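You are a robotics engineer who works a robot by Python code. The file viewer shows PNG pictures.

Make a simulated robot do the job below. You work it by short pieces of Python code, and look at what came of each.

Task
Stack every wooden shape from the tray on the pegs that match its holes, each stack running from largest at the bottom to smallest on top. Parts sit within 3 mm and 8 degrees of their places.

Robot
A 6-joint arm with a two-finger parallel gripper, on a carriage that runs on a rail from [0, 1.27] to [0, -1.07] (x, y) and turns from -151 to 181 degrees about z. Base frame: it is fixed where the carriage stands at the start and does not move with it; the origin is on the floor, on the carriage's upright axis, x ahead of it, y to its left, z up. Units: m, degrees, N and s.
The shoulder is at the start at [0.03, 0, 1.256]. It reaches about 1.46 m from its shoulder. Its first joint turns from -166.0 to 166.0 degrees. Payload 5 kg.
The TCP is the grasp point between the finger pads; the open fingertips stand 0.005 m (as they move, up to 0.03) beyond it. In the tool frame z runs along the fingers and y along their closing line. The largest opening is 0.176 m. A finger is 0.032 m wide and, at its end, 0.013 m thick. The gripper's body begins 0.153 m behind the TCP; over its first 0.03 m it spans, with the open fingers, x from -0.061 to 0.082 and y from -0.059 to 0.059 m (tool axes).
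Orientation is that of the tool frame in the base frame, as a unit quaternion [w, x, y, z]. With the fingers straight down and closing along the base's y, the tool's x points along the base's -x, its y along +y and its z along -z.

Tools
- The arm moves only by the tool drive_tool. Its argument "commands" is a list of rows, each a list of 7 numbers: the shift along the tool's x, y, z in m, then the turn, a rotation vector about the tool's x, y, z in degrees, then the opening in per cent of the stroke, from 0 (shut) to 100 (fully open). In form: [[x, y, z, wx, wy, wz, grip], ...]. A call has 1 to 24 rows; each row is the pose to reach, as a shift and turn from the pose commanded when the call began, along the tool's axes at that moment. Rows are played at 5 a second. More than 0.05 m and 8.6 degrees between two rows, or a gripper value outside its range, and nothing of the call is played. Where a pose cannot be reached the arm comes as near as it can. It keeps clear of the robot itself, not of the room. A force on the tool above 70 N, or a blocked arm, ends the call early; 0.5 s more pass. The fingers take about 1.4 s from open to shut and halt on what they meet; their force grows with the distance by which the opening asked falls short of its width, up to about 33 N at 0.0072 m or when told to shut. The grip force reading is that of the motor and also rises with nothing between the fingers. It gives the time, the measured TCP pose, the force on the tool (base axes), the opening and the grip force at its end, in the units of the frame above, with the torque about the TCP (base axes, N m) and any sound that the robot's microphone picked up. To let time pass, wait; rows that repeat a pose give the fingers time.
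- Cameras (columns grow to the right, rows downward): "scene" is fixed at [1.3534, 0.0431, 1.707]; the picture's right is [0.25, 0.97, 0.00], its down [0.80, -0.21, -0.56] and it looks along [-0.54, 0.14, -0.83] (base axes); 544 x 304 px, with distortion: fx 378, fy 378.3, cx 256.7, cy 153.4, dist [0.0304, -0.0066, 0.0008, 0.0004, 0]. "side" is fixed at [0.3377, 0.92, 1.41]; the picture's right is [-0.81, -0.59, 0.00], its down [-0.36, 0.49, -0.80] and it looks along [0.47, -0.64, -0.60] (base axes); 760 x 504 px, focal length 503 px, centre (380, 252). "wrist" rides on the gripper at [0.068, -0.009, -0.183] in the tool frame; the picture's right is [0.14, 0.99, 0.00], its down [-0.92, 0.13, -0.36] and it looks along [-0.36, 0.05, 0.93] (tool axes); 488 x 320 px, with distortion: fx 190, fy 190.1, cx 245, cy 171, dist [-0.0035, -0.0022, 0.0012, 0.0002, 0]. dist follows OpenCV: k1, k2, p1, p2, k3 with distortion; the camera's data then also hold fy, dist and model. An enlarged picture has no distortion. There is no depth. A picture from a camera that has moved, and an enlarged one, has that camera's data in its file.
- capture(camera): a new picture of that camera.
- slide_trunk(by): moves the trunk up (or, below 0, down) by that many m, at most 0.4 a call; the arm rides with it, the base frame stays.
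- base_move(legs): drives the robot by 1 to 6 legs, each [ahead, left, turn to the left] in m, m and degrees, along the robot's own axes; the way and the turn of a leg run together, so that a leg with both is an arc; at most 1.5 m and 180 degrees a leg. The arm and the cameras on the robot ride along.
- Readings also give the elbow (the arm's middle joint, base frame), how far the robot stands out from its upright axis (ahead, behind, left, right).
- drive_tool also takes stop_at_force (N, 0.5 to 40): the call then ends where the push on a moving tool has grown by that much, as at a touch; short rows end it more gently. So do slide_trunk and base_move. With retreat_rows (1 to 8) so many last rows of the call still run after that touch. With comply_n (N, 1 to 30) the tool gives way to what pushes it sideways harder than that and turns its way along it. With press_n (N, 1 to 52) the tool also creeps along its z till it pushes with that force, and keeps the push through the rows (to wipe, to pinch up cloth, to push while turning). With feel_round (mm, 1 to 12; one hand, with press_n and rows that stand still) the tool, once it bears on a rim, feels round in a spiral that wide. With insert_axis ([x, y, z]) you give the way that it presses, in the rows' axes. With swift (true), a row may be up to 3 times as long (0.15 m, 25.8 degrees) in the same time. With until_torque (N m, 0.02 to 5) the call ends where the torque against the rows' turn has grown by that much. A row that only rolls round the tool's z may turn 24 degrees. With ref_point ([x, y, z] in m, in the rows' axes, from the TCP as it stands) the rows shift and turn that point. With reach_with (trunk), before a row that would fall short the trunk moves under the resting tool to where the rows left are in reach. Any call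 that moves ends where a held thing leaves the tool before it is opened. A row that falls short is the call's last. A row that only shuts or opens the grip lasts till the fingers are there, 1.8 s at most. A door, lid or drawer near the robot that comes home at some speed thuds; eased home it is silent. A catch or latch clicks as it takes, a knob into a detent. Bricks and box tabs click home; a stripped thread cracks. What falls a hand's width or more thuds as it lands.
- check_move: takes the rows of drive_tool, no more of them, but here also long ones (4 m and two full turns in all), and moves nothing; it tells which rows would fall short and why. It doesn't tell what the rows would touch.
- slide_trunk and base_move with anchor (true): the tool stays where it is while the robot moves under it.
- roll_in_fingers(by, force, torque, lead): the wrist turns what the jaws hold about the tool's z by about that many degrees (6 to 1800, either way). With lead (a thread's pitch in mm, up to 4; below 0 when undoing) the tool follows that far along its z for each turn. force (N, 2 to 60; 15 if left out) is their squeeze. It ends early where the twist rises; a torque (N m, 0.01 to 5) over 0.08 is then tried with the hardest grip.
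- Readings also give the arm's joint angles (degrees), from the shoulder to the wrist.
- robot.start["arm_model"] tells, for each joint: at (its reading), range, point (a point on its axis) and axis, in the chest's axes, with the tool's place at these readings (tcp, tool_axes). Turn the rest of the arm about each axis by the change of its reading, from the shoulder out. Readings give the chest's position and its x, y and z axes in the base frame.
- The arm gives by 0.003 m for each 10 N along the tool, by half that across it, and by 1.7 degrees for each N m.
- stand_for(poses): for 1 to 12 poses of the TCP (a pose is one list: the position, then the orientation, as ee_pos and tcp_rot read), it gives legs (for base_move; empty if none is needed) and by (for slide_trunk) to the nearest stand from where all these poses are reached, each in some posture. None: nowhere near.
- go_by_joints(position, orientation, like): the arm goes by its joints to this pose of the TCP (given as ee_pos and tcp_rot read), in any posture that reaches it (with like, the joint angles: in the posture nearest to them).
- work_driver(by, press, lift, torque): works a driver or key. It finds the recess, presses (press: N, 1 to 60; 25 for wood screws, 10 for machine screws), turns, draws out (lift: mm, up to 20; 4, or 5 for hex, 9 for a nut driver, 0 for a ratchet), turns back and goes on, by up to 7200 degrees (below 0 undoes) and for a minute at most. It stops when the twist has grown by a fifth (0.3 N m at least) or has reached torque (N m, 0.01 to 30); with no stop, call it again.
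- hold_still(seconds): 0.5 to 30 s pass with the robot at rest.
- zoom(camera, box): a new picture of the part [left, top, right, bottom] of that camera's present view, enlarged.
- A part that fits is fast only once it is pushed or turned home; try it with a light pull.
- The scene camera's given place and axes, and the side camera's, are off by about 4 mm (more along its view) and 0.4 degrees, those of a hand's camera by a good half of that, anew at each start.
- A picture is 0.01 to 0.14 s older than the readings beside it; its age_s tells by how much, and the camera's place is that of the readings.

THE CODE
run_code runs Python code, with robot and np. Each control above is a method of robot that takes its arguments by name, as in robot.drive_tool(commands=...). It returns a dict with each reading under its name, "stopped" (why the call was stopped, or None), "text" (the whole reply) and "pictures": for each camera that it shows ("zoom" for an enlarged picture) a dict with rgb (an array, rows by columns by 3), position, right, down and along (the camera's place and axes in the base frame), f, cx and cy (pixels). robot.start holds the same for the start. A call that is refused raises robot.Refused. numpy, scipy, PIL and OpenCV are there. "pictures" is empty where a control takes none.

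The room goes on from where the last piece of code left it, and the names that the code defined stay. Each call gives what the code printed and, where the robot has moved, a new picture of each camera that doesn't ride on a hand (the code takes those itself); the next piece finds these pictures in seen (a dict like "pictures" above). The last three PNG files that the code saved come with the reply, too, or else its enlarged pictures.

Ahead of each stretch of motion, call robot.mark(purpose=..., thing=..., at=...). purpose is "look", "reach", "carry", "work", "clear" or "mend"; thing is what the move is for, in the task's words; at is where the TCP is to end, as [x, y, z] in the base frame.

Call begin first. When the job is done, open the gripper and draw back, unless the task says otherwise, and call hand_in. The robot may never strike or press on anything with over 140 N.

Request:
begin()

```text
The code runs in /workdir/runs/start0.
time_s: 0.0
ee_pos: [0.6256, -0.2757, 1.1012]
tcp_rot: [0.0, 0.0, 1.0, 0.0]
ft_force: [-0.9, 0.8, -0.2]
moment: [0.02, 0.02, 0.0]
gripper_width: 0.176
finger_force: 0.1
joint angles: [24.9, 29.3, 0.0, 117.1, 0.0, 33.6, -24.9]
elbow: [0.3533, -0.1486, 1.8011]
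trunk travel left (down, up): [-0.223, 0.127]
robot x, y, heading: [-0.0, -0.0051, 0.0]
stands out: [0.694, 0.247, 1.501, 1.3]
chest position: [0.0001, 0.0004, 1.2557]
chest axes: [[1.0, 0.0, 0.0], [0.0, 1.0, 0.0], [0.0, 0.0, 1.0]]
at 0 s; pictures: scene, side
```

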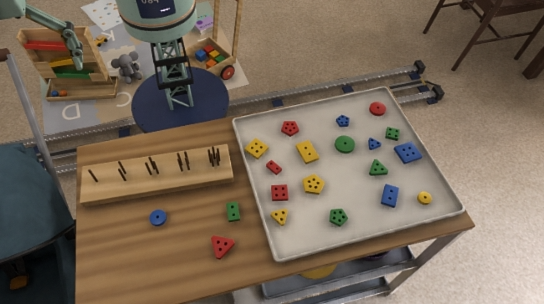

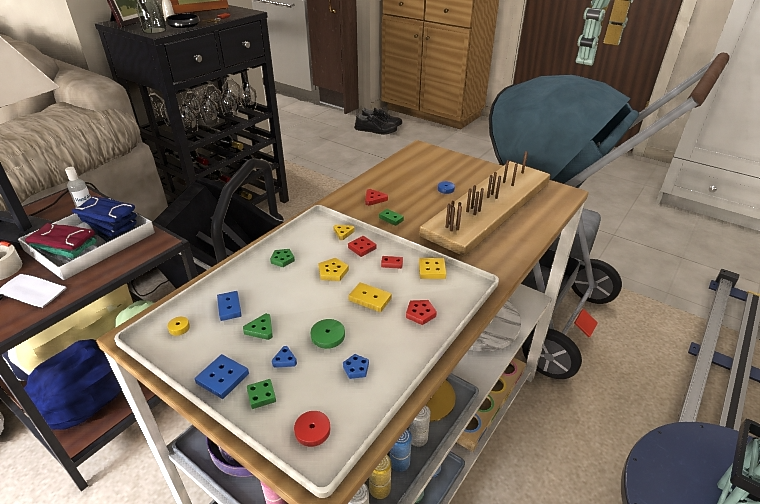

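```python
print(robot.start.keys())
print(robot.start['text'])
print(robot.start['arm_model'])
for k,v in robot.start['pictures'].items():
    print(k,{a:b for a,b in v.items() if a!='rgb'})
r=robot.zoom(camera='scene',box=[60,120,260,280])
print(r['text']); print({a:(b if a!='rgb' else b.shape) for a,b in r['pictures']['zoom'].items()})
r=robot.zoom(camera='scene',box=[230,80,470,270])
r=robot.capture(camera='wrist')
from PIL import Image
Image.fromarray(r['pictures']['wrist']['rgb']).save('w.png')
print({a:(b if a!='rgb' else b.shape) for a,b in r['pictures']['wrist'].items()})
```

```text
dict_keys(['stopped', 'text', 'time_s', 'ee_pos', 'tcp_rot', 'ft_force', 'moment', 'gripper_width', 'finger_force', 'joint angles', 'elbow', 'trunk travel left (down, up)', 'robot x, y, heading', 'stands out', 'chest position', 'chest axes', 'pictures', 'arm_model'])
time_s: 0.0
ee_pos: [0.6256, -0.2757, 1.1012]
tcp_rot: [0.0, 0.0, 1.0, 0.0]
ft_force: [-0.9, 0.8, -0.2]
moment: [0.02, 0.02, 0.0]
gripper_width: 0.176
finger_force: 0.1
joint angles: [24.9, 29.3, 0.0, 117.1, 0.0, 33.6, -24.9]
elbow: [0.3533, -0.1486, 1.8011]
trunk travel left (down, up): [-0.223, 0.127]
robot x, y, heading: [-0.0, -0.0051, 0.0]
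stands out: [0.694, 0.247, 1.501, 1.3]
chest position: [0.0001, 0.0004, 1.2557]
chest axes: [[1.0, 0.0, 0.0], [0.0, 1.0, 0.0], [0.0, 0.0, 1.0]]
{'at': [24.89, 29.29, 0.0, 117.13, 0.0, 33.58, -24.89], 'range': [[-164.0, 164.0], [-84.0, 118.0], [0.0, 0.0], [2.0, 147.0], [-164.0, 164.0], [-115.0, 115.0], [-172.0, 172.0]], 'point': [[0.03, 0.0, -0.178], [0.03, 0.0, 0.0], [0.1165, -0.0401, 0.17], [0.3539, -0.1503, 0.5445], [0.4635, -0.2011, 0.444], [0.6239, -0.2756, 0.1775], [0.6239, -0.2756, 0.1075]], 'axis': [[0.0, 0.0, -1.0], [0.4209, 0.9071, 0.0], [0.0, 0.0, 0.0], [0.4209, 0.9071, 0.0], [0.5017, -0.2328, -0.8331], [0.4209, 0.9071, 0.0], [0.0, 0.0, -1.0]], 'slides': [False, False, False, False, False, False, False], 'tcp': [0.624, -0.2756, -0.1555], 'tool_axes': [[-1.0, 0.0, 0.0], [0.0, 1.0, 0.0], [0.0, 0.0, -1.0]]}
scene {'position': array([1.3534, 0.0431, 1.707 ]), 'right': array([0.2519, 0.9677, 0.    ]), 'down': array([ 0.8047, -0.2095, -0.5556]), 'along': array([-0.5377,  0.14  , -0.8315]), 'f': 378.0, 'cx': 256.7, 'cy': 153.4, 'fy': 378.3, 'dist': array([ 0.0304, -0.0066,  0.0008,  0.0004,  0.    ]), 'model': 'radial', 'age_s': 0.025}
wrist {'position': array([ 0.5565, -0.2855,  1.2841]), 'right': array([-0.1366,  0.9906, -0.0011]), 'down': array([0.923 , 0.1277, 0.363 ]), 'along': array([ 0.3598,  0.0487, -0.9318]), 'f': 190.0, 'cx': 245.0, 'cy': 171.0, 'fy': 190.1, 'dist': array([-0.0035, -0.0022,  0.0012,  0.0002,  0.    ]), 'model': 'radial', 'age_s': 0.017}
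side {'position': array([0.3377, 0.92  , 1.41  ]), 'right': array([-0.8069, -0.5907,  0.    ]), 'down': array([-0.3566,  0.4872, -0.7972]), 'along': array([ 0.4709, -0.6433, -0.6037]), 'f': 502.9, 'cx': 380.0, 'cy': 252.0, 'age_s': 0.014}
1.93 times; it has an f, cx and cy of its own
{'position': array([1.3534, 0.0431, 1.707 ]), 'right': array([0.2519, 0.9677, 0.    ]), 'down': array([ 0.8047, -0.2095, -0.5556]), 'along': array([-0.5377,  0.14  , -0.8315]), 'f': 728.8, 'cx': 457.0, 'cy': 64.2, 'age_s': 0.025, 'rgb': (307, 544, 3)}
{'position': array([ 0.5565, -0.2855,  1.2841]), 'right': array([-0.1366,  0.9906, -0.0011]), 'down': array([0.923 , 0.1277, 0.363 ]), 'along': array([ 0.3598,  0.0487, -0.9318]), 'f': 190.0, 'cx': 245.0, 'cy': 171.0, 'fy': 190.1, 'dist': array([-0.0035, -0.0022,  0.0012,  0.0002,  0.    ]), 'model': 'radial', 'age_s': 0.017, 'rgb': (320, 488, 3)}
at 0 s; pictures: w.png
```

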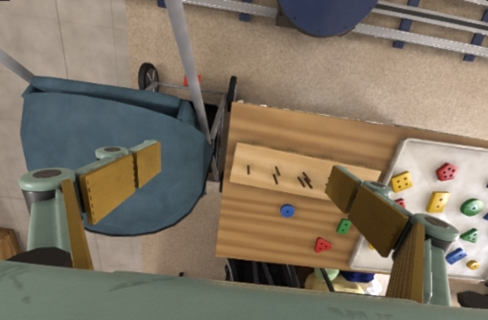

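```python
import cv2, time
from PIL import Image
def cam_of(p):
    return dict(pos=np.array(p['position']),R=np.array([p['right'],p['down'],p['along']]),f=p['f'],fy=p.get('fy',p['f']),cx=p['cx'],cy=p['cy'],dist=p.get('dist',None))
def zoom(cam,box):
    r=robot.zoom(camera=cam,box=[float(b) for b in box]); return r['pictures']['zoom']
t=time.time()
z=zoom('scene',[140,190,230,241]); print(time.time()-t,{a:(b if a!='rgb' else b.shape) for a,b in z.items()})
z2=zoom('side',[410,140,560,260]); print({a:(b if a!='rgb' else b.shape) for a,b in z2.items()})
z3=zoom('wrist',[225,135,385,255]); print({a:(b if a!='rgb' else b.shape) for a,b in z3.items()})
```

```text
0.47992873191833496 {'position': array([1.3534, 0.0431, 1.707 ]), 'right': array([0.2519, 0.9677, 0.    ]), 'down': array([ 0.8047, -0.2095, -0.5556]), 'along': array([-0.5377,  0.14  , -0.8315]), 'f': 2279.4, 'cx': 703.3, 'cy': -219.8, 'age_s': 0.025, 'rgb': (307, 544, 3)}
{'position': array([0.3377, 0.92  , 1.41  ]), 'right': array([-0.8069, -0.5907,  0.    ]), 'down': array([-0.3566,  0.4872, -0.7972]), 'along': array([ 0.4709, -0.6433, -0.6037]), 'f': 2112.3, 'cx': -61.0, 'cy': 470.4, 'age_s': 0.014, 'rgb': (504, 760, 3)}
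{'position': array([ 0.5565, -0.2855,  1.2841]), 'right': array([-0.1366,  0.9906, -0.0011]), 'down': array([0.923 , 0.1277, 0.363 ]), 'along': array([ 0.3598,  0.0487, -0.9318]), 'f': 507.5, 'cx': 83.1, 'cy': 96.7, 'age_s': 0.017, 'rgb': (321, 488, 3)}
at 0 s; pictures: 005_zoom.png, 006_zoom.png, 007_zoom.png
```

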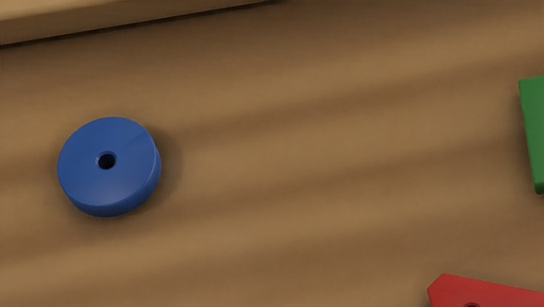

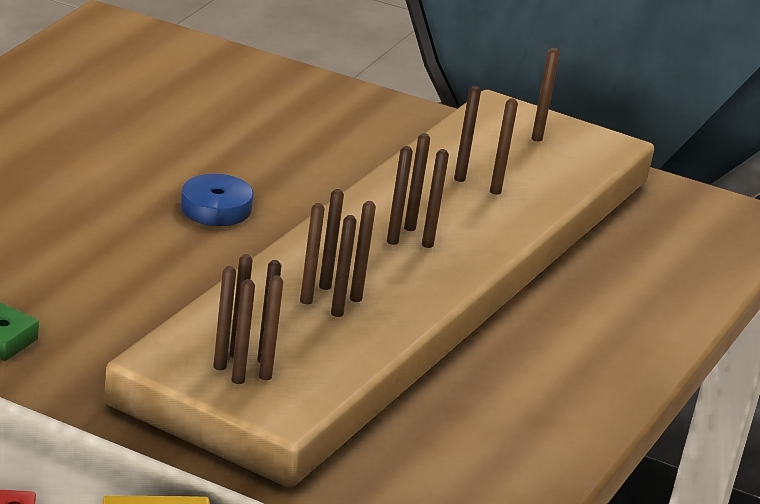

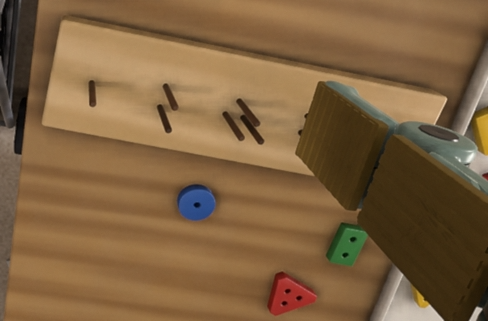

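```python
SIZES={'scene':(544,304,378.0,256.7,153.4),'side':(760,504,502.9,380,252),'wrist':(488,320,190,245,171)}
def mosaic(cam,box,S=6):
    W,H,f0,cx0,cy0=SIZES[cam]
    l,t,r_,b=box
    tw,th=W/S,H/S
    nx=max(1,int(np.ceil((r_-l-tw)/(tw*0.9)))+1); ny=max(1,int(np.ceil((b-t-th)/(th*0.9)))+1)
    xs=np.linspace(l,r_-tw,nx) if nx>1 else [(l+r_-tw)/2]; ys=np.linspace(t,b-th,ny) if ny>1 else [(t+b-th)/2]
    F=f0*S; CX=(cx0-l)*S; CY=(cy0-t)*S
    OW,OH=int((r_-l)*S),int((b-t)*S)
    acc=np.zeros((OH,OW,3),np.float32); wsum=np.zeros((OH,OW),np.float32)
    for y in ys:
        for x in xs:
            x=min(max(x,0),W-tw); y=min(max(y,0),H-th)
            z=zoom(cam,[x,y,x+tw,y+th])
            s=F/z['f']
            M=np.array([[s,0,CX-s*z['cx']],[0,s,CY-s*z['cy']]])
            h,w=z['rgb'].shape[:2]
            wt=np.minimum.outer(np.minimum(np.arange(h),np.arange(h)[::-1]),np.minimum(np.arange(w),np.arange(w)[::-1])).astype(np.float32)
            wt=np.clip(wt-1,0,20)**2
            a=cv2.warpAffine(z['rgb'].astype(np.float32),M,(OW,OH),flags=cv2.INTER_CUBIC); ww=cv2.warpAffine(wt,M,(OW,OH))
            acc+=a*ww[...,None]; wsum+=ww
    img=np.clip(acc/np.maximum(wsum,1e-6)[...,None],0,255).astype(np.uint8)
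    c=dict(pos=np.array(z['position']),R=np.array([z['right'],z['down'],z['along']]),f=F,cx=CX,cy=CY,img=img)
    u,_,vt=np.linalg.svd(c['R']); c['R']=u@vt
    return c
t=time.time()
MS=mosaic('scene',[65,80,475,280]); MD=mosaic('side',[95,130,600,504])
print(time.time()-t, MS['img'].shape, MD['img'].shape)
Image.fromarray(MS['img'][200:,:1150]).save('s1.png');Image.fromarray(MS['img'][:,950:]).save('s2.png')
Image.fromarray(MD['img'][400:,:2500]).resize((1667,1229)).save('d1.png')
```

```text
41.19998860359192 (1200, 2460, 3) (2244, 3030, 3)
at 0 s; pictures: s1.png, s2.png, d1.png
```

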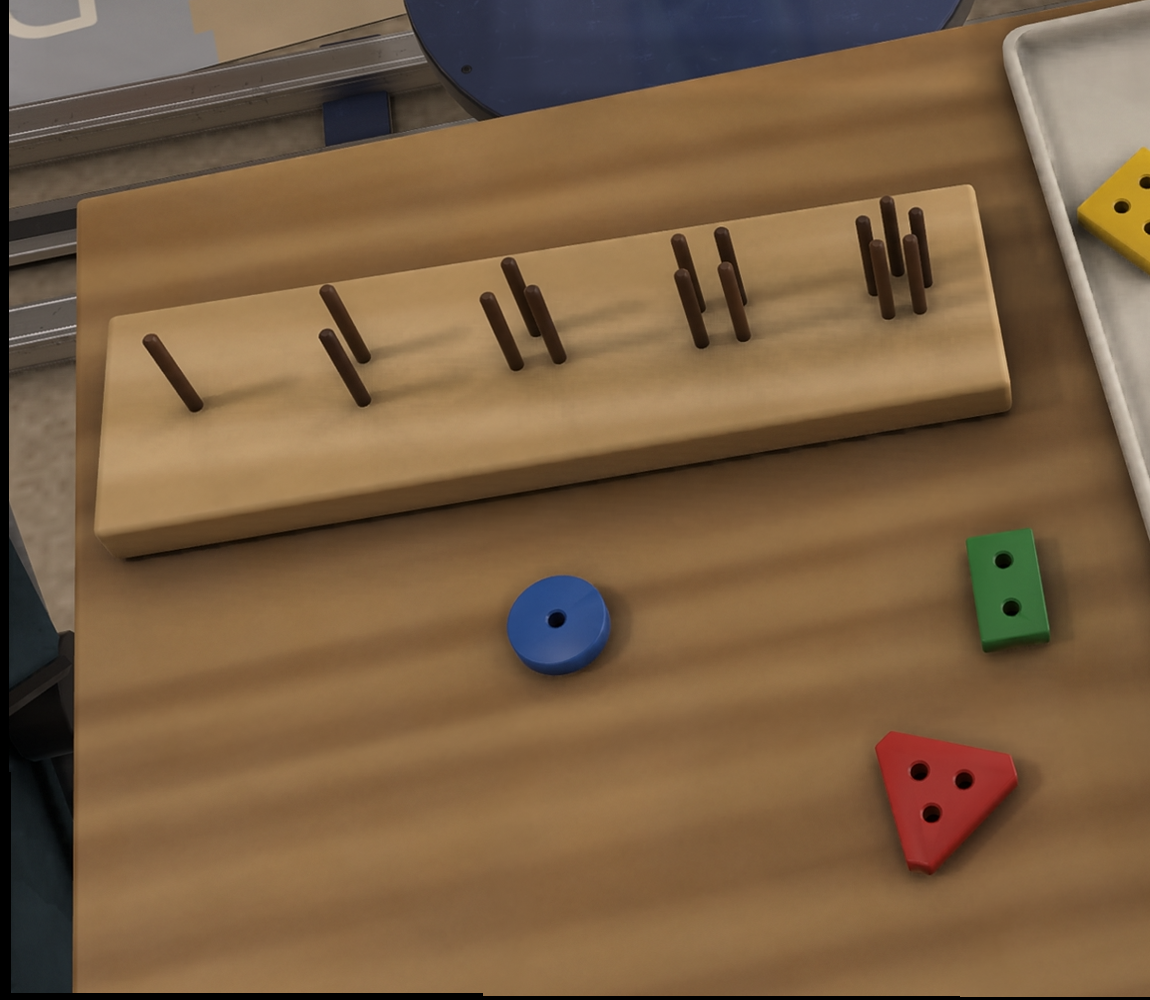

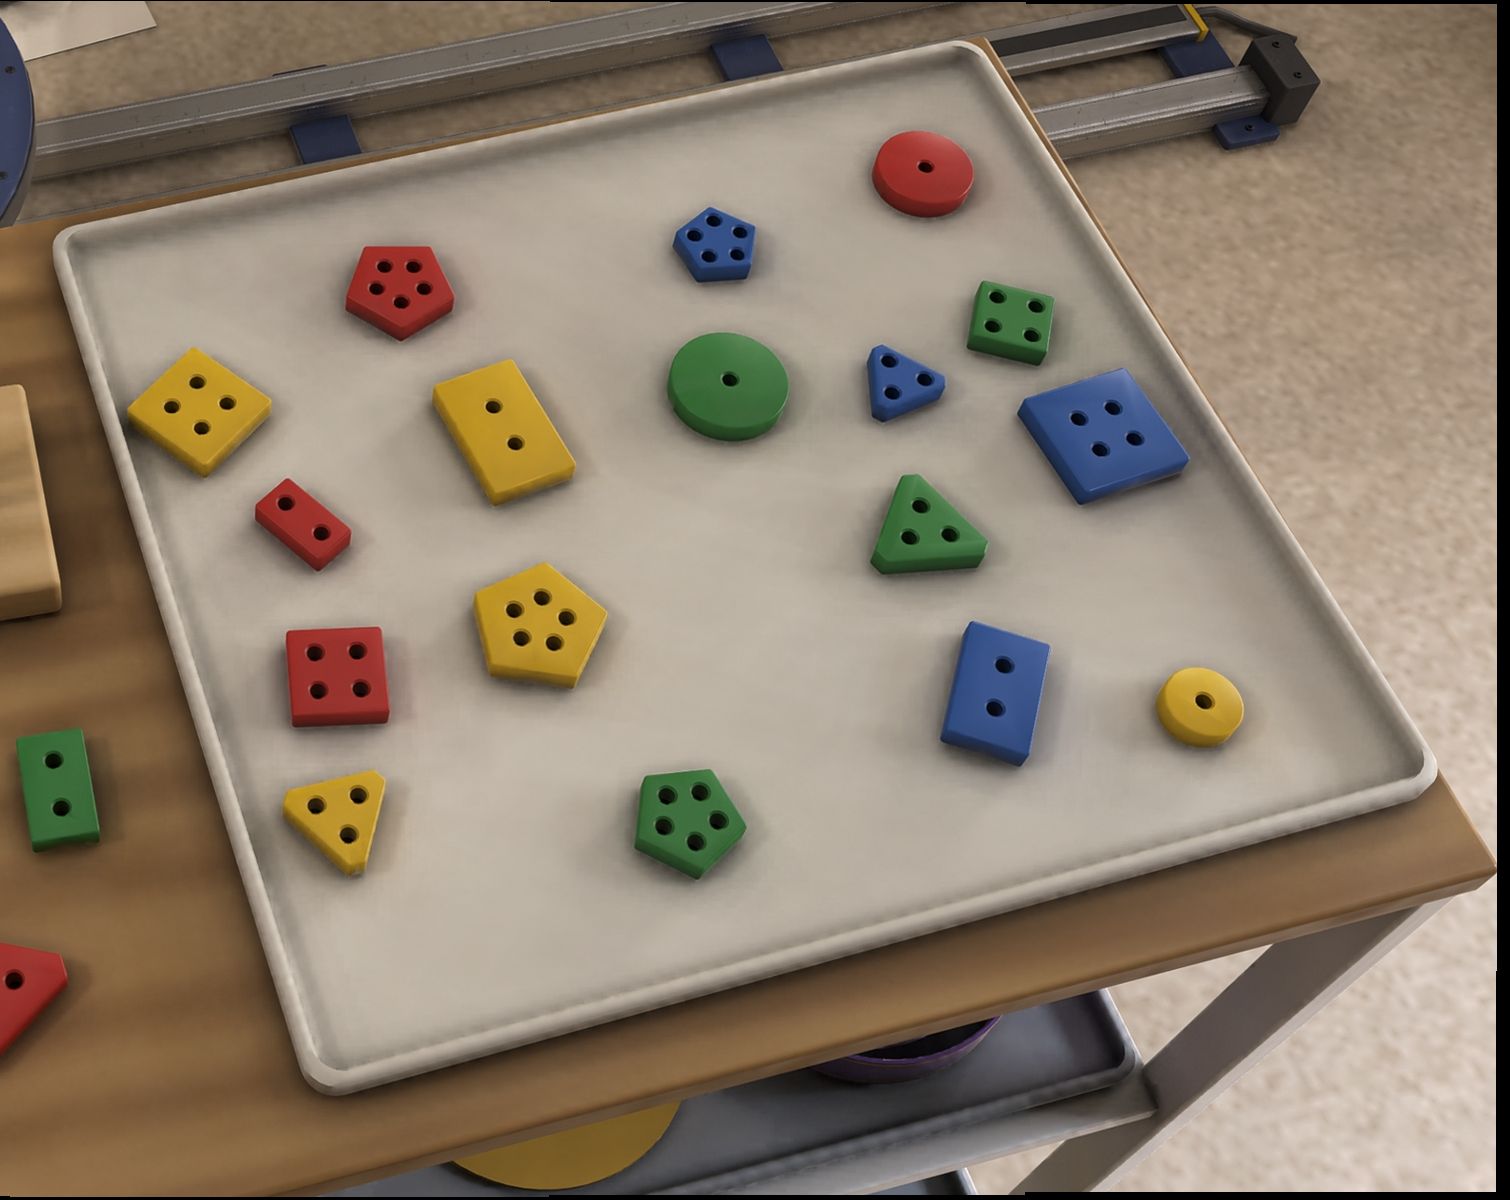

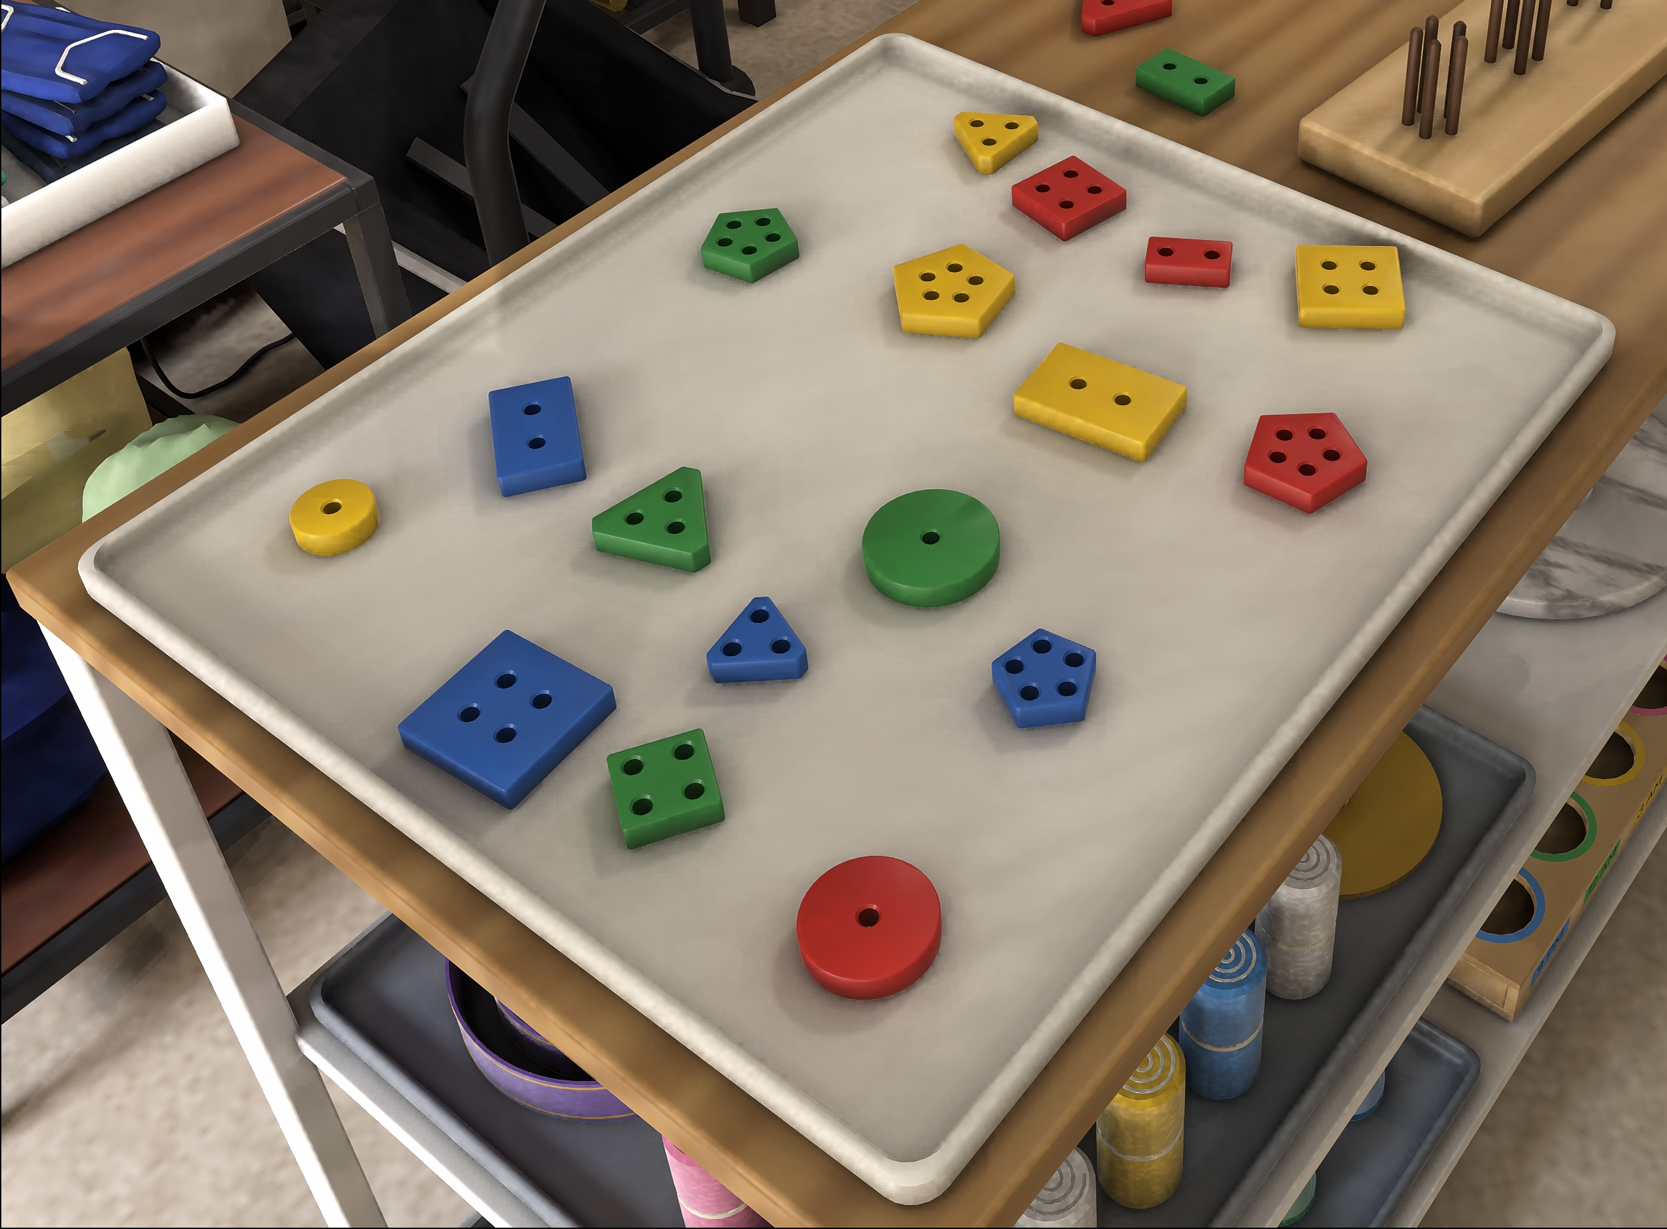

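```python
def proj(c,P):
    P=np.asarray(P,float); q=(P-c['pos'])@c['R'].T
    return np.stack([c['f']*q[...,0]/q[...,2]+c['cx'],c['f']*q[...,1]/q[...,2]+c['cy']],-1)
def ray(c,uv):
    uv=np.asarray(uv,float); d=np.stack([(uv[...,0]-c['cx'])/c['f'],(uv[...,1]-c['cy'])/c['f'],np.ones(uv.shape[:-1])],-1)@c['R']
    return d/np.linalg.norm(d,axis=-1,keepdims=True)
def onz(c,uv,z):
    d=ray(c,uv); return c['pos']+d*((z-c['pos'][2])/d[...,2])[...,None]
def tri(obs):
    A=np.zeros((3,3));b=np.zeros(3)
    for c,uv in obs:
        d=ray(c,uv);M=np.eye(3)-np.outer(d,d);A+=M;b+=M@c['pos']
    P=np.linalg.solve(A,b)
    return P,[np.linalg.norm(np.cross(P-c['pos'],ray(c,uv))) for c,uv in obs]
s2=lambda u,v:(u+950,v); d1=lambda u,v:(u*1.5,v*1.5+400); s1=lambda u,v:(u,v+200)
for a,b in [((925,166),(869,917)),((730,379),(931,538)),((1204,701),(332,508)),((285,503),(1212,255)),((53,761),(1201,81))]:
    print(tri([(MS,s2(*a)),(MD,d1(*b))]))
Image.fromarray(MD['img'][:800,1500:]).save('d2.png')
MW0=mosaic('wrist',[215,125,488,275]); MW0['tcp']=(np.array(robot.start['ee_pos']),np.array(robot.start['tcp_rot']))
Image.fromarray(MW0['img']).save('w0.png')
G0=mosaic('scene',[110,0,230,125]); Image.fromarray(G0['img']).save('g0.png')
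```

```text
(array([0.67117529, 0.62907106, 0.76530251]), [np.float64(0.0015711499776978877), np.float64(0.0015711499776979443)])
(array([0.77729088, 0.47260458, 0.76582476]), [np.float64(0.001391453957605435), np.float64(0.0013914539576052585)])
(array([1.00377785, 0.61669918, 0.76636022]), [np.float64(0.001972752387294405), np.float64(0.00197275238729422)])
(array([0.7921943 , 0.23342703, 0.7657971 ]), [np.float64(0.0014958943479543843), np.float64(0.001495894347954181)])
(array([0.89627842, 0.09360287, 0.75965907]), [np.float64(0.0014950589087228412), np.float64(0.0014950589087228963)])
at 0 s; pictures: d2.png, w0.png, g0.png
```

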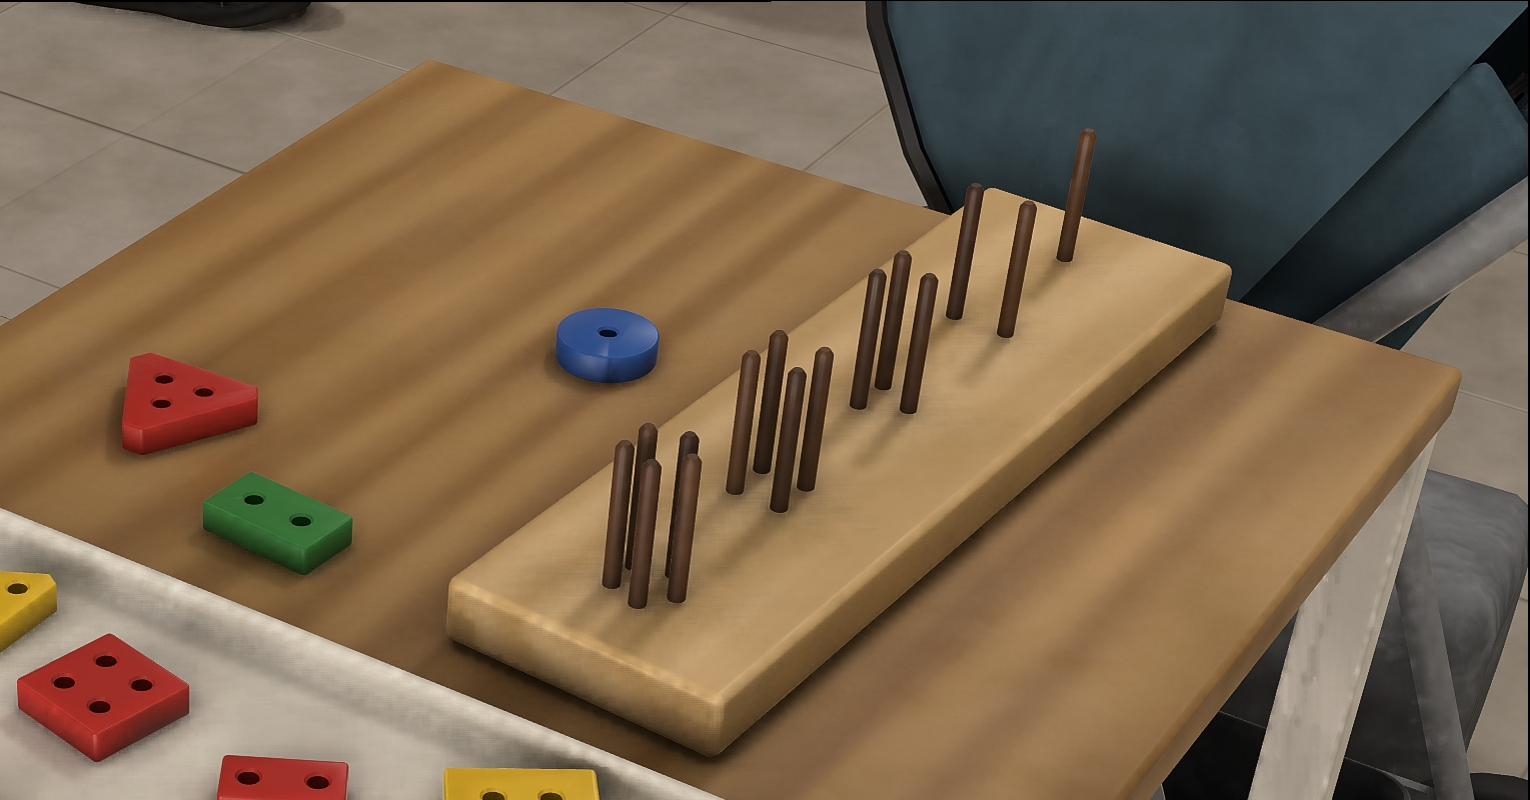

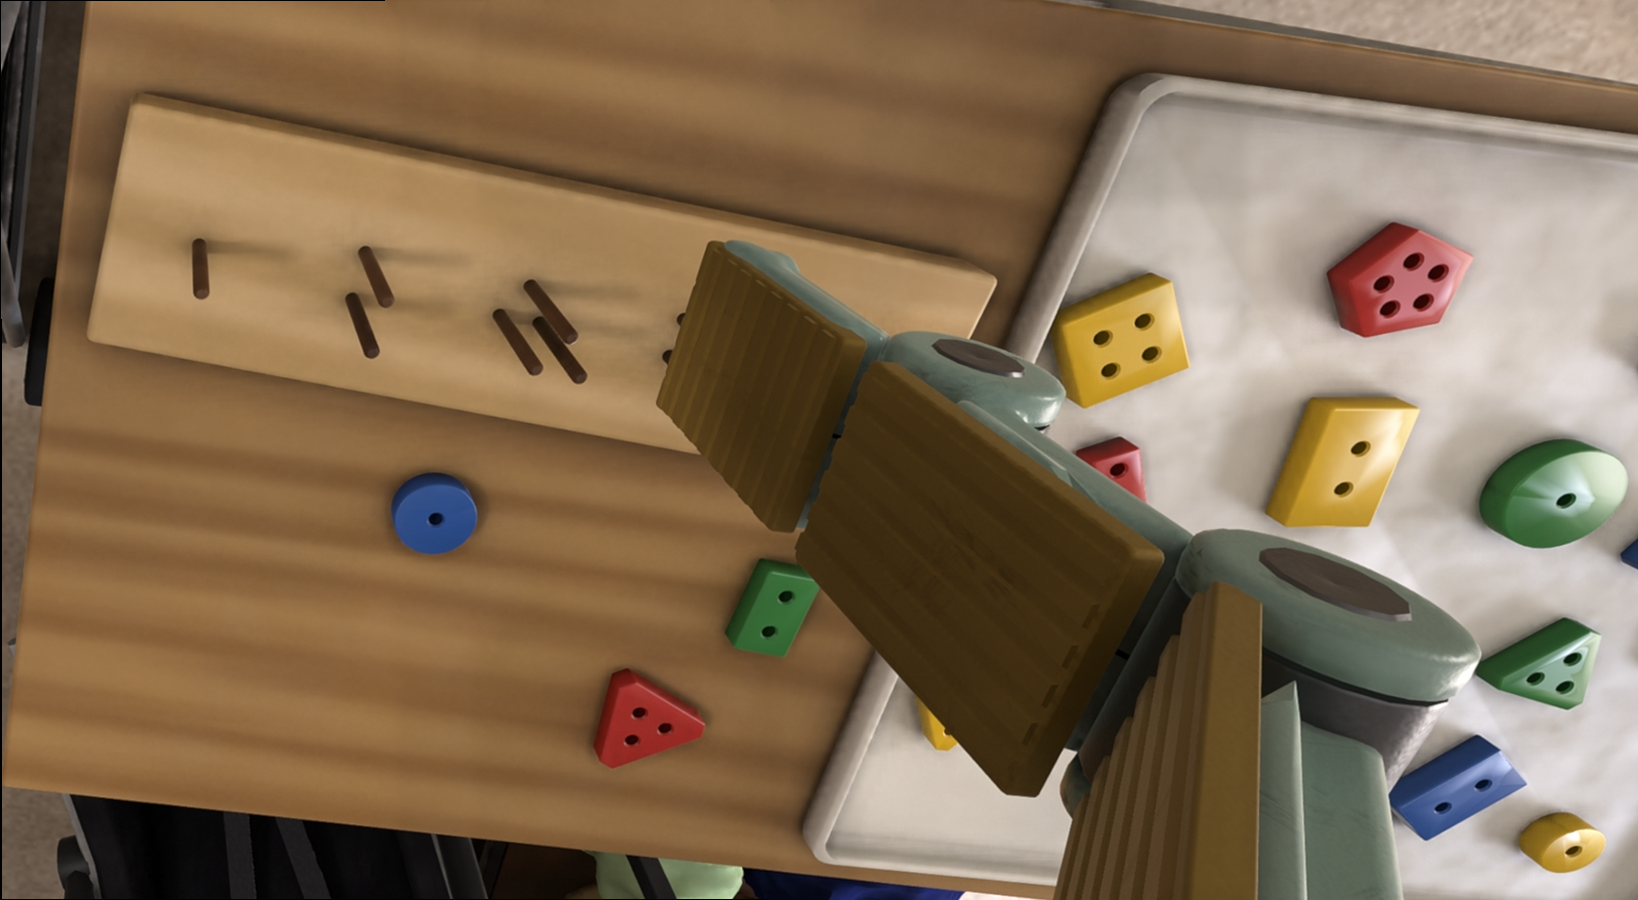

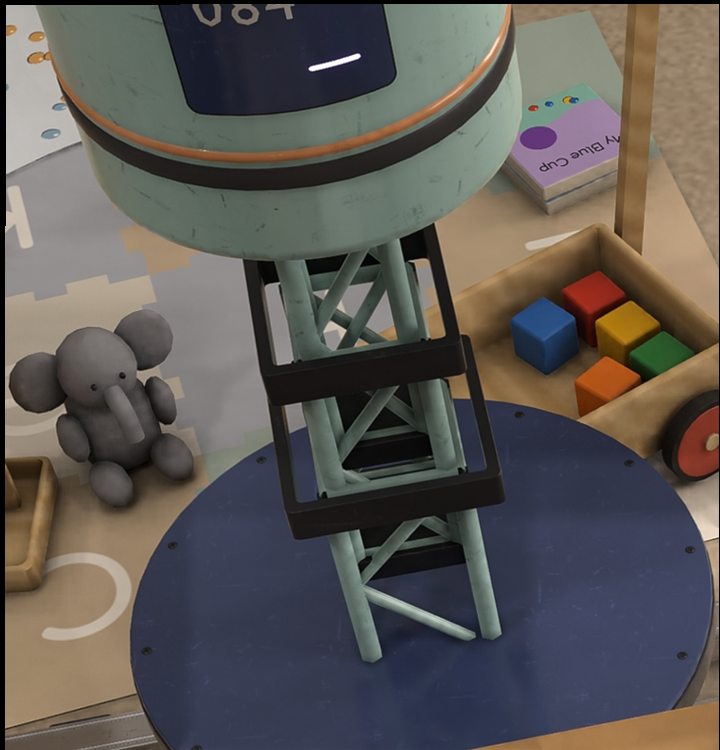

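```python
from scipy import ndimage as ndi
from scipy.optimize import least_squares
from scipy.spatial.transform import Rotation as Rot
P0={'c_green':(1,s2(730,379)),'c_red':(1,s2(925,166)),'c_blue':(1,s1(557,619)),'c_yellow':(1,s2(1204,701)),
'r_yellow':(2,s2(504,425)),'r_blue':(2,s2(1000,686)),'r_green':(2,s2(57,784)),'r_red':(2,s2(303,518)),
't_red':(3,s1(938,788)),'t_green':(3,s2(926,526)),'t_yellow':(3,s2(341,812)),'t_blue':(3,s2(902,378)),
's_blue':(4,s2(1107,428)),'s_yellow':(4,s2(200,405)),'s_red':(4,s2(338,670)),'s_green':(4,s2(1014,316)),
'p_yellow':(5,s2(540,621)),'p_red':(5,s2(400,282)),'p_green':(5,s2(689,815)),'p_blue':(5,s2(719,240))}
PC={k:dict(n=n,xy=onz(MS,uv,0.7657 if k not in('c_blue','r_green','t_red') else 0.7597)) for k,(n,uv) in P0.items()}
def rectify(c,ctr,half=0.05,res=0.0002):
    n=int(round(2*half/res)); g=(np.arange(n)-(n-1)/2)*res
    X,Y=np.meshgrid(g,g,indexing='ij')  # rows = x, cols = y
    P=np.stack([ctr[0]+X,ctr[1]+Y,np.full_like(X,ctr[2])],-1)
    uv=proj(c,P).astype(np.float32)
    return cv2.remap(c['img'],uv[...,0],uv[...,1],cv2.INTER_CUBIC),g
tiles=[rectify(MS,PC[k]['xy'],0.045,0.0003)[0] for k in PC]
Image.fromarray(np.vstack([np.hstack(tiles[i::4]) for i in range(4)])).save('rs.png')
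def recenter(c,k):
    return PC[k]['xy']
tiles=[rectify(MD,PC[k]['xy'],0.045,0.0003)[0] for k in PC]
Image.fromarray(np.vstack([np.hstack(tiles[i::4]) for i in range(4)])).save('rd.png')
for k in PC: print(k,PC[k]['xy'].round(4))
```

```text
c_green [0.7762 0.4717 0.7657]
c_red [0.6704 0.6276 0.7657]
c_blue [ 0.8724 -0.1087  0.7597]
c_yellow [1.0026 0.6153 0.7657]
r_yellow [0.7741 0.3513 0.7657]
r_blue [0.9716 0.5272 0.7657]
r_green [0.9068 0.0919 0.7597]
r_red [0.8014 0.2386 0.7657]
t_red [0.9934 0.042  0.7597]
t_green [0.8823 0.5309 0.7657]
t_yellow [0.9553 0.2122 0.7657]
t_blue [0.7977 0.5565 0.7657]
s_blue [0.8519 0.6431 0.7657]
s_yellow [0.7239 0.2069 0.7657]
s_red [0.8859 0.2314 0.7657]
s_green [0.7759 0.6292 0.7657]
p_yellow [0.8849 0.3315 0.7657]
p_red [0.6745 0.3279 0.7657]
p_green [0.9961 0.3632 0.7657]
p_blue [0.6903 0.5001 0.7657]
at 0 s; pictures: rs.png, rd.png
```

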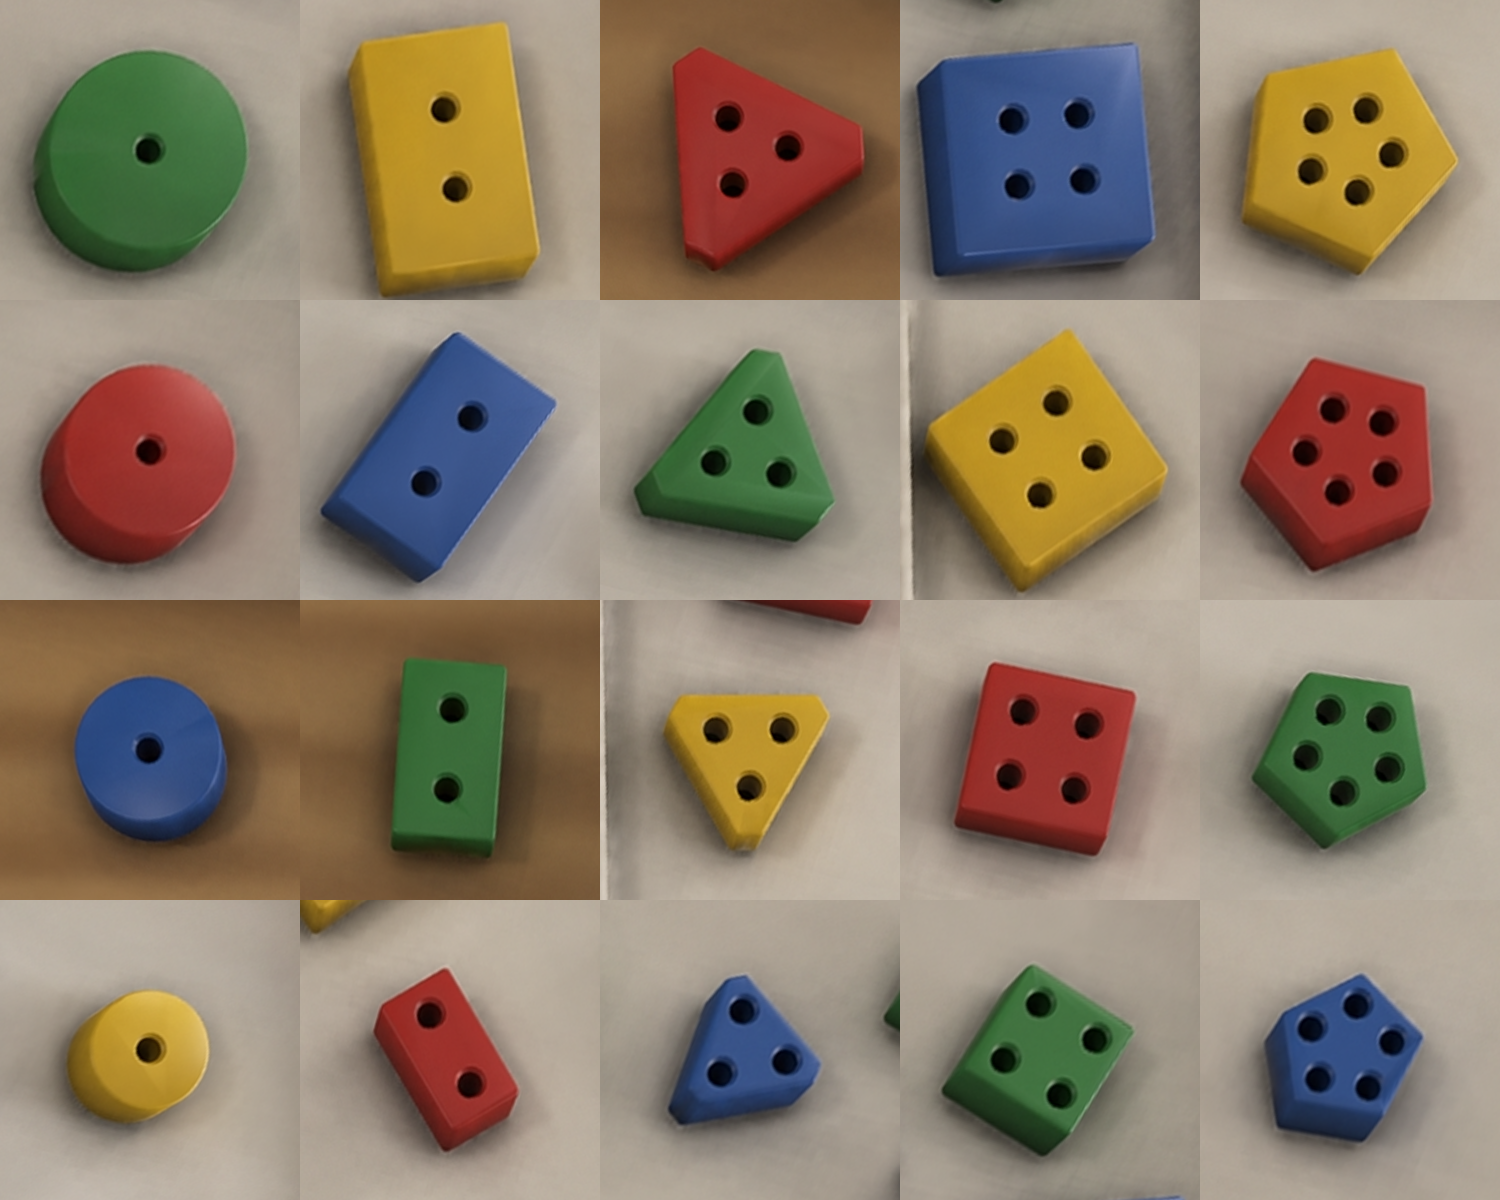

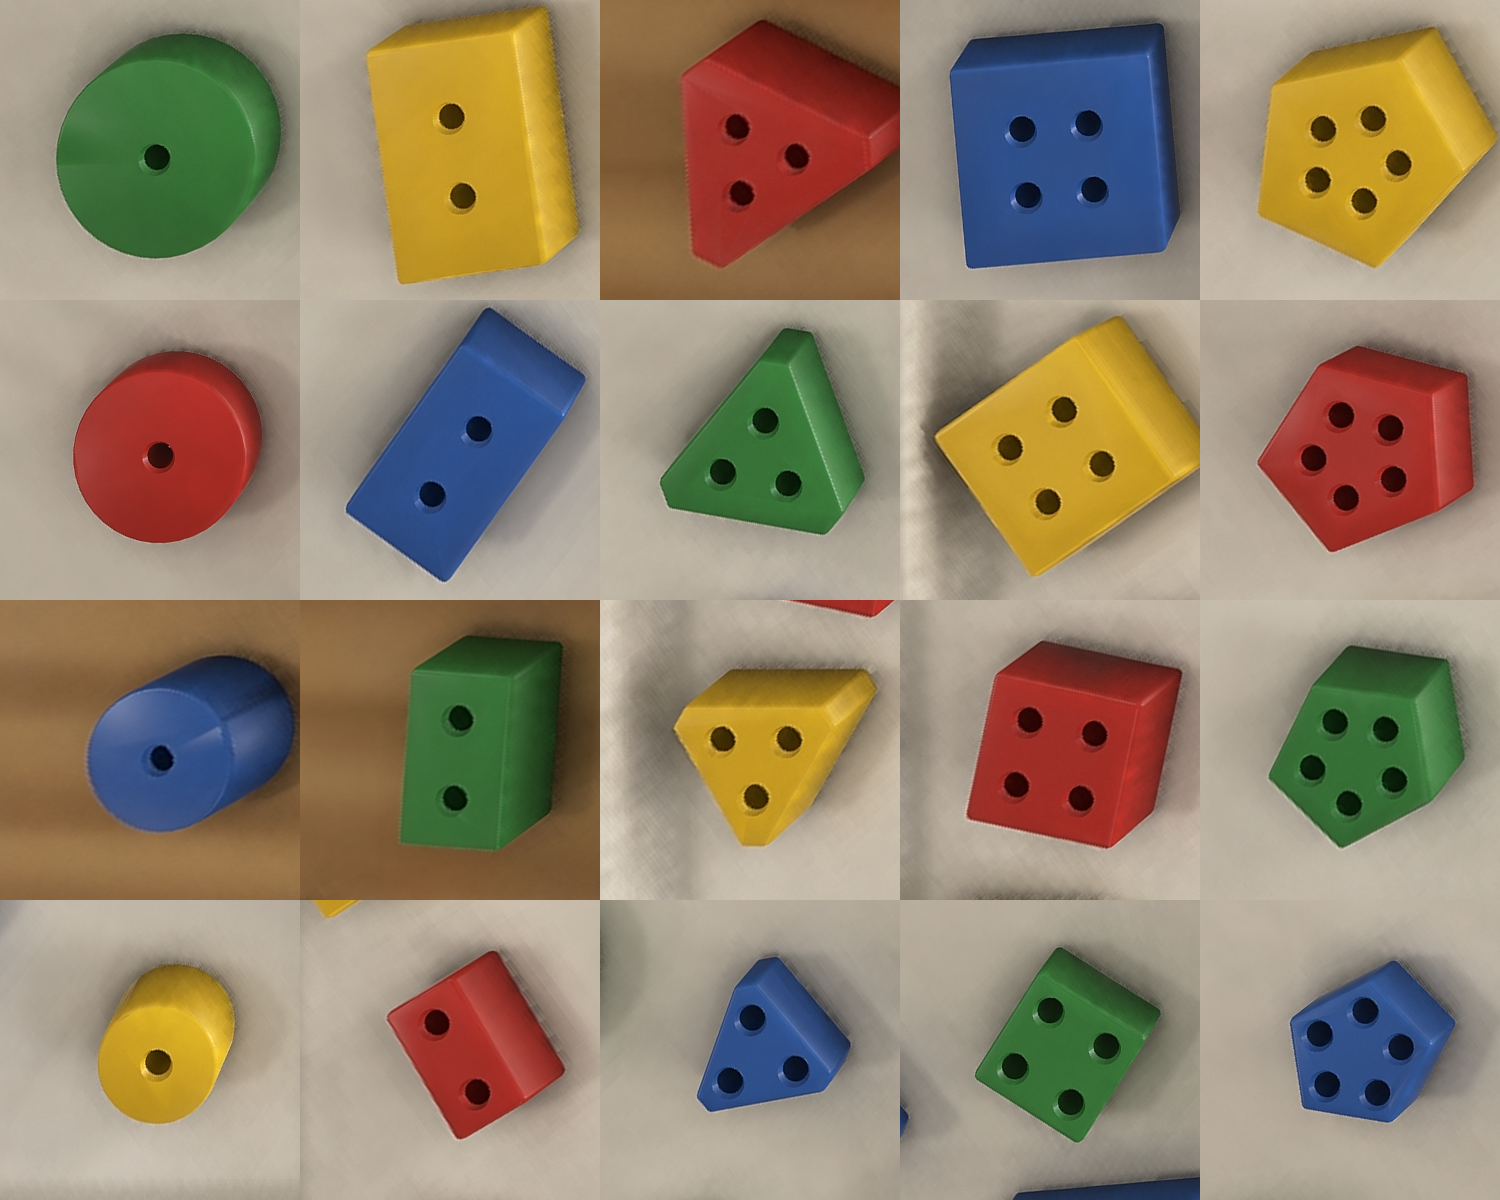

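```python
def dark_holes(c,ctr,n,half=0.024):
    im,g=rectify(c,ctr,half,0.0002)
    v=im.max(2).astype(float); v=ndi.gaussian_filter(v,1)
    ref=np.median(v)
    lab,nl=ndi.label(v<0.5*ref)
    out=[]
    for i in range(1,nl+1):
        m=lab==i; a=m.sum()*0.04
        if 15<a<70 and not (m[0].any() or m[-1].any() or m[:,0].any() or m[:,-1].any()):
            pts=np.argwhere(m).astype(np.float32); (a0,a1),rr=cv2.minEnclosingCircle(pts)
            out.append([ctr[0]+g[0]+a0*0.0002,ctr[1]+g[0]+a1*0.0002,rr*0.0002])
    return np.array(out)
for k in PC:
    n=PC[k]['n']; s=k.ljust(9)
    for c,off in((MS,0),(MD,0.003)):
        h=dark_holes(c,PC[k]['xy']+[off,off,0],n)
        m=h[:,:2].mean(0); d=h[:,:2]-m
        yaw=np.angle(np.exp(1j*n*np.arctan2(d[:,1],d[:,0])).mean())/n if n>1 else 0
        s+=f" | {len(h)} {m.round(4)} yaw {np.degrees(yaw):6.1f} R {np.linalg.norm(d,axis=1).mean()*1e3:.2f} r {h[:,2].mean()*1e3:.2f}"
        if c is MS: PC[k]['pose']=np.array([m[0],m[1],PC[k]['xy'][2],yaw])
    print(s)
d2=lambda u,v:(u+1500,v)
pegs={'c':[((150,340),(196,406),(1088,134),(1065,258))],
'r':[((327,291),(364,357),(1028,207),(1005,333)),((326,335),(364,401),(975,189),(954,315))],
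't':[((508,263),(535,331),(929,279),(908,409)),((487,298),(517,365),(903,256),(883,386)),((532,291),(560,358),(877,275),(858,405))],
's':[((722,233),(741,300),(797,373),(779,508)),((725,267),(744,336),(751,356),(735,490)),((682,274),(703,343),(779,336),(762,469)),((678,240),(700,307),(824,353),(806,487))],
'p':[((910,240),(920,309),(625,446),(611,584)),((916,213),(926,283),(652,465),(637,603)),((887,202),(898,272),(693,460),(676,598))]}
for k,l in pegs.items():
    for a,b,c_,d in l:
        print(k,tri([(MS,s1(*a)),(MD,d2(*c_))])[0].round(4),tri([(MS,s1(*b)),(MD,d2(*d))])[0].round(4))
```

```text
c_green   | 1 [0.7764 0.4712] yaw    0.0 R 0.00 r 3.92 | 1 [0.7784 0.4739] yaw    0.0 R 0.00 r 3.77
c_red     | 1 [0.671  0.6274] yaw    0.0 R 0.00 r 3.72 | 1 [0.6721 0.6309] yaw    0.0 R 0.00 r 3.77
c_blue    | 1 [ 0.8725 -0.1091] yaw    0.0 R 0.00 r 3.83 | 1 [ 0.8749 -0.105 ] yaw    0.0 R 0.00 r 3.69
c_yellow  | 1 [1.0026 0.6148] yaw    0.0 R 0.00 r 3.64 | 1 [1.0062 0.6177] yaw    0.0 R 0.00 r 3.69
r_yellow  | 2 [0.774  0.3511] yaw    8.6 R 12.05 r 3.76 | 2 [0.776  0.3536] yaw    8.1 R 12.07 r 3.72
r_blue    | 2 [0.9717 0.5264] yaw  -35.9 R 11.98 r 3.87 | 2 [0.975  0.5289] yaw  -35.4 R 12.01 r 3.72
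r_green   | 2 [0.9068 0.0919] yaw   -4.1 R 12.03 r 3.85 | 2 [0.9092 0.0945] yaw   -4.3 R 12.05 r 3.76
r_red     | 2 [0.8015 0.2385] yaw   30.3 R 12.05 r 3.83 | 2 [0.8036 0.241 ] yaw   30.5 R 12.09 r 3.75
t_red     | 3 [0.9935 0.0419] yaw  -26.2 R 11.50 r 3.82 | 3 [0.996  0.0447] yaw  -26.0 R 11.52 r 3.67
t_green   | 3 [0.8822 0.5309] yaw   50.3 R 11.49 r 3.86 | 3 [0.8848 0.5336] yaw   50.2 R 11.56 r 3.78
t_yellow  | 3 [0.9551 0.2119] yaw    0.4 R 11.55 r 3.82 | 3 [0.9577 0.2142] yaw    0.3 R 11.51 r 3.64
t_blue    | 3 [0.7974 0.5563] yaw  -49.6 R 11.48 r 3.81 | 3 [0.7994 0.5594] yaw  -49.6 R 11.52 r 3.78
s_blue    | 4 [0.8522 0.6423] yaw  -40.0 R 13.96 r 3.82 | 4 [0.8547 0.6456] yaw  -40.0 R 14.08 r 3.74
s_yellow  | 4 [0.7237 0.2063] yaw  -10.0 R 14.03 r 3.75 | 4 [0.7257 0.2089] yaw  -10.0 R 14.04 r 3.70
s_red     | 4 [0.8863 0.2308] yaw   33.2 R 14.04 r 3.93 | 4 [0.8887 0.2332] yaw   32.9 R 14.03 r 3.69
s_green   | 4 [0.7759 0.629 ] yaw   12.6 R 14.04 r 3.87 | 4 [0.7778 0.6324] yaw   12.5 R 14.08 r 3.80
p_yellow  | 5 [0.8849 0.3309] yaw   11.7 R 13.02 r 3.86 | 5 [0.8874 0.3332] yaw   11.7 R 13.04 r 3.70
p_red     | 5 [0.6747 0.3276] yaw  -14.7 R 13.00 r 3.73 | 5 [0.6763 0.3301] yaw  -14.6 R 13.05 r 3.72
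p_green   | 5 [0.9961 0.3628] yaw   -8.4 R 13.01 r 4.00 | 5 [0.9992 0.3649] yaw   -8.1 R 13.06 r 3.75
p_blue    | 5 [0.69   0.4999] yaw   26.5 R 13.02 r 3.76 | 5 [0.6915 0.5027] yaw   26.6 R 13.06 r 3.78
c [ 0.7319 -0.2564  0.8367] [ 0.7317 -0.2567  0.7771]
r [ 0.7248 -0.1785  0.8364] [ 0.7247 -0.1785  0.7777]
r [ 0.7489 -0.18    0.8368] [ 0.7489 -0.1802  0.7774]
t [ 0.7305 -0.0973  0.837 ] [ 0.7305 -0.0981  0.7774]
t [ 0.7471 -0.1085  0.837 ] [ 0.747  -0.1086  0.7773]
t [ 0.7484 -0.0883  0.8369] [ 0.7483 -0.0884  0.7775]
s [ 7.384e-01 -2.000e-04  8.373e-01] [0.7378 0.     0.7779]
s [ 0.7579 -0.0015  0.8375] [ 0.758  -0.0018  0.7775]
s [ 0.7566 -0.0211  0.8375] [ 0.7568 -0.0215  0.7775]
s [ 0.7372 -0.0203  0.837 ] [ 0.7366 -0.0198  0.7777]
p [0.7641 0.0831 0.8374] [0.7642 0.0828 0.7774]
p [0.7499 0.0887 0.8375] [0.7502 0.0884 0.7775]
p [0.7401 0.0767 0.8371] [0.7403 0.0765 0.7772]
at 0 s; pictures: none, as the robot has not moved
```

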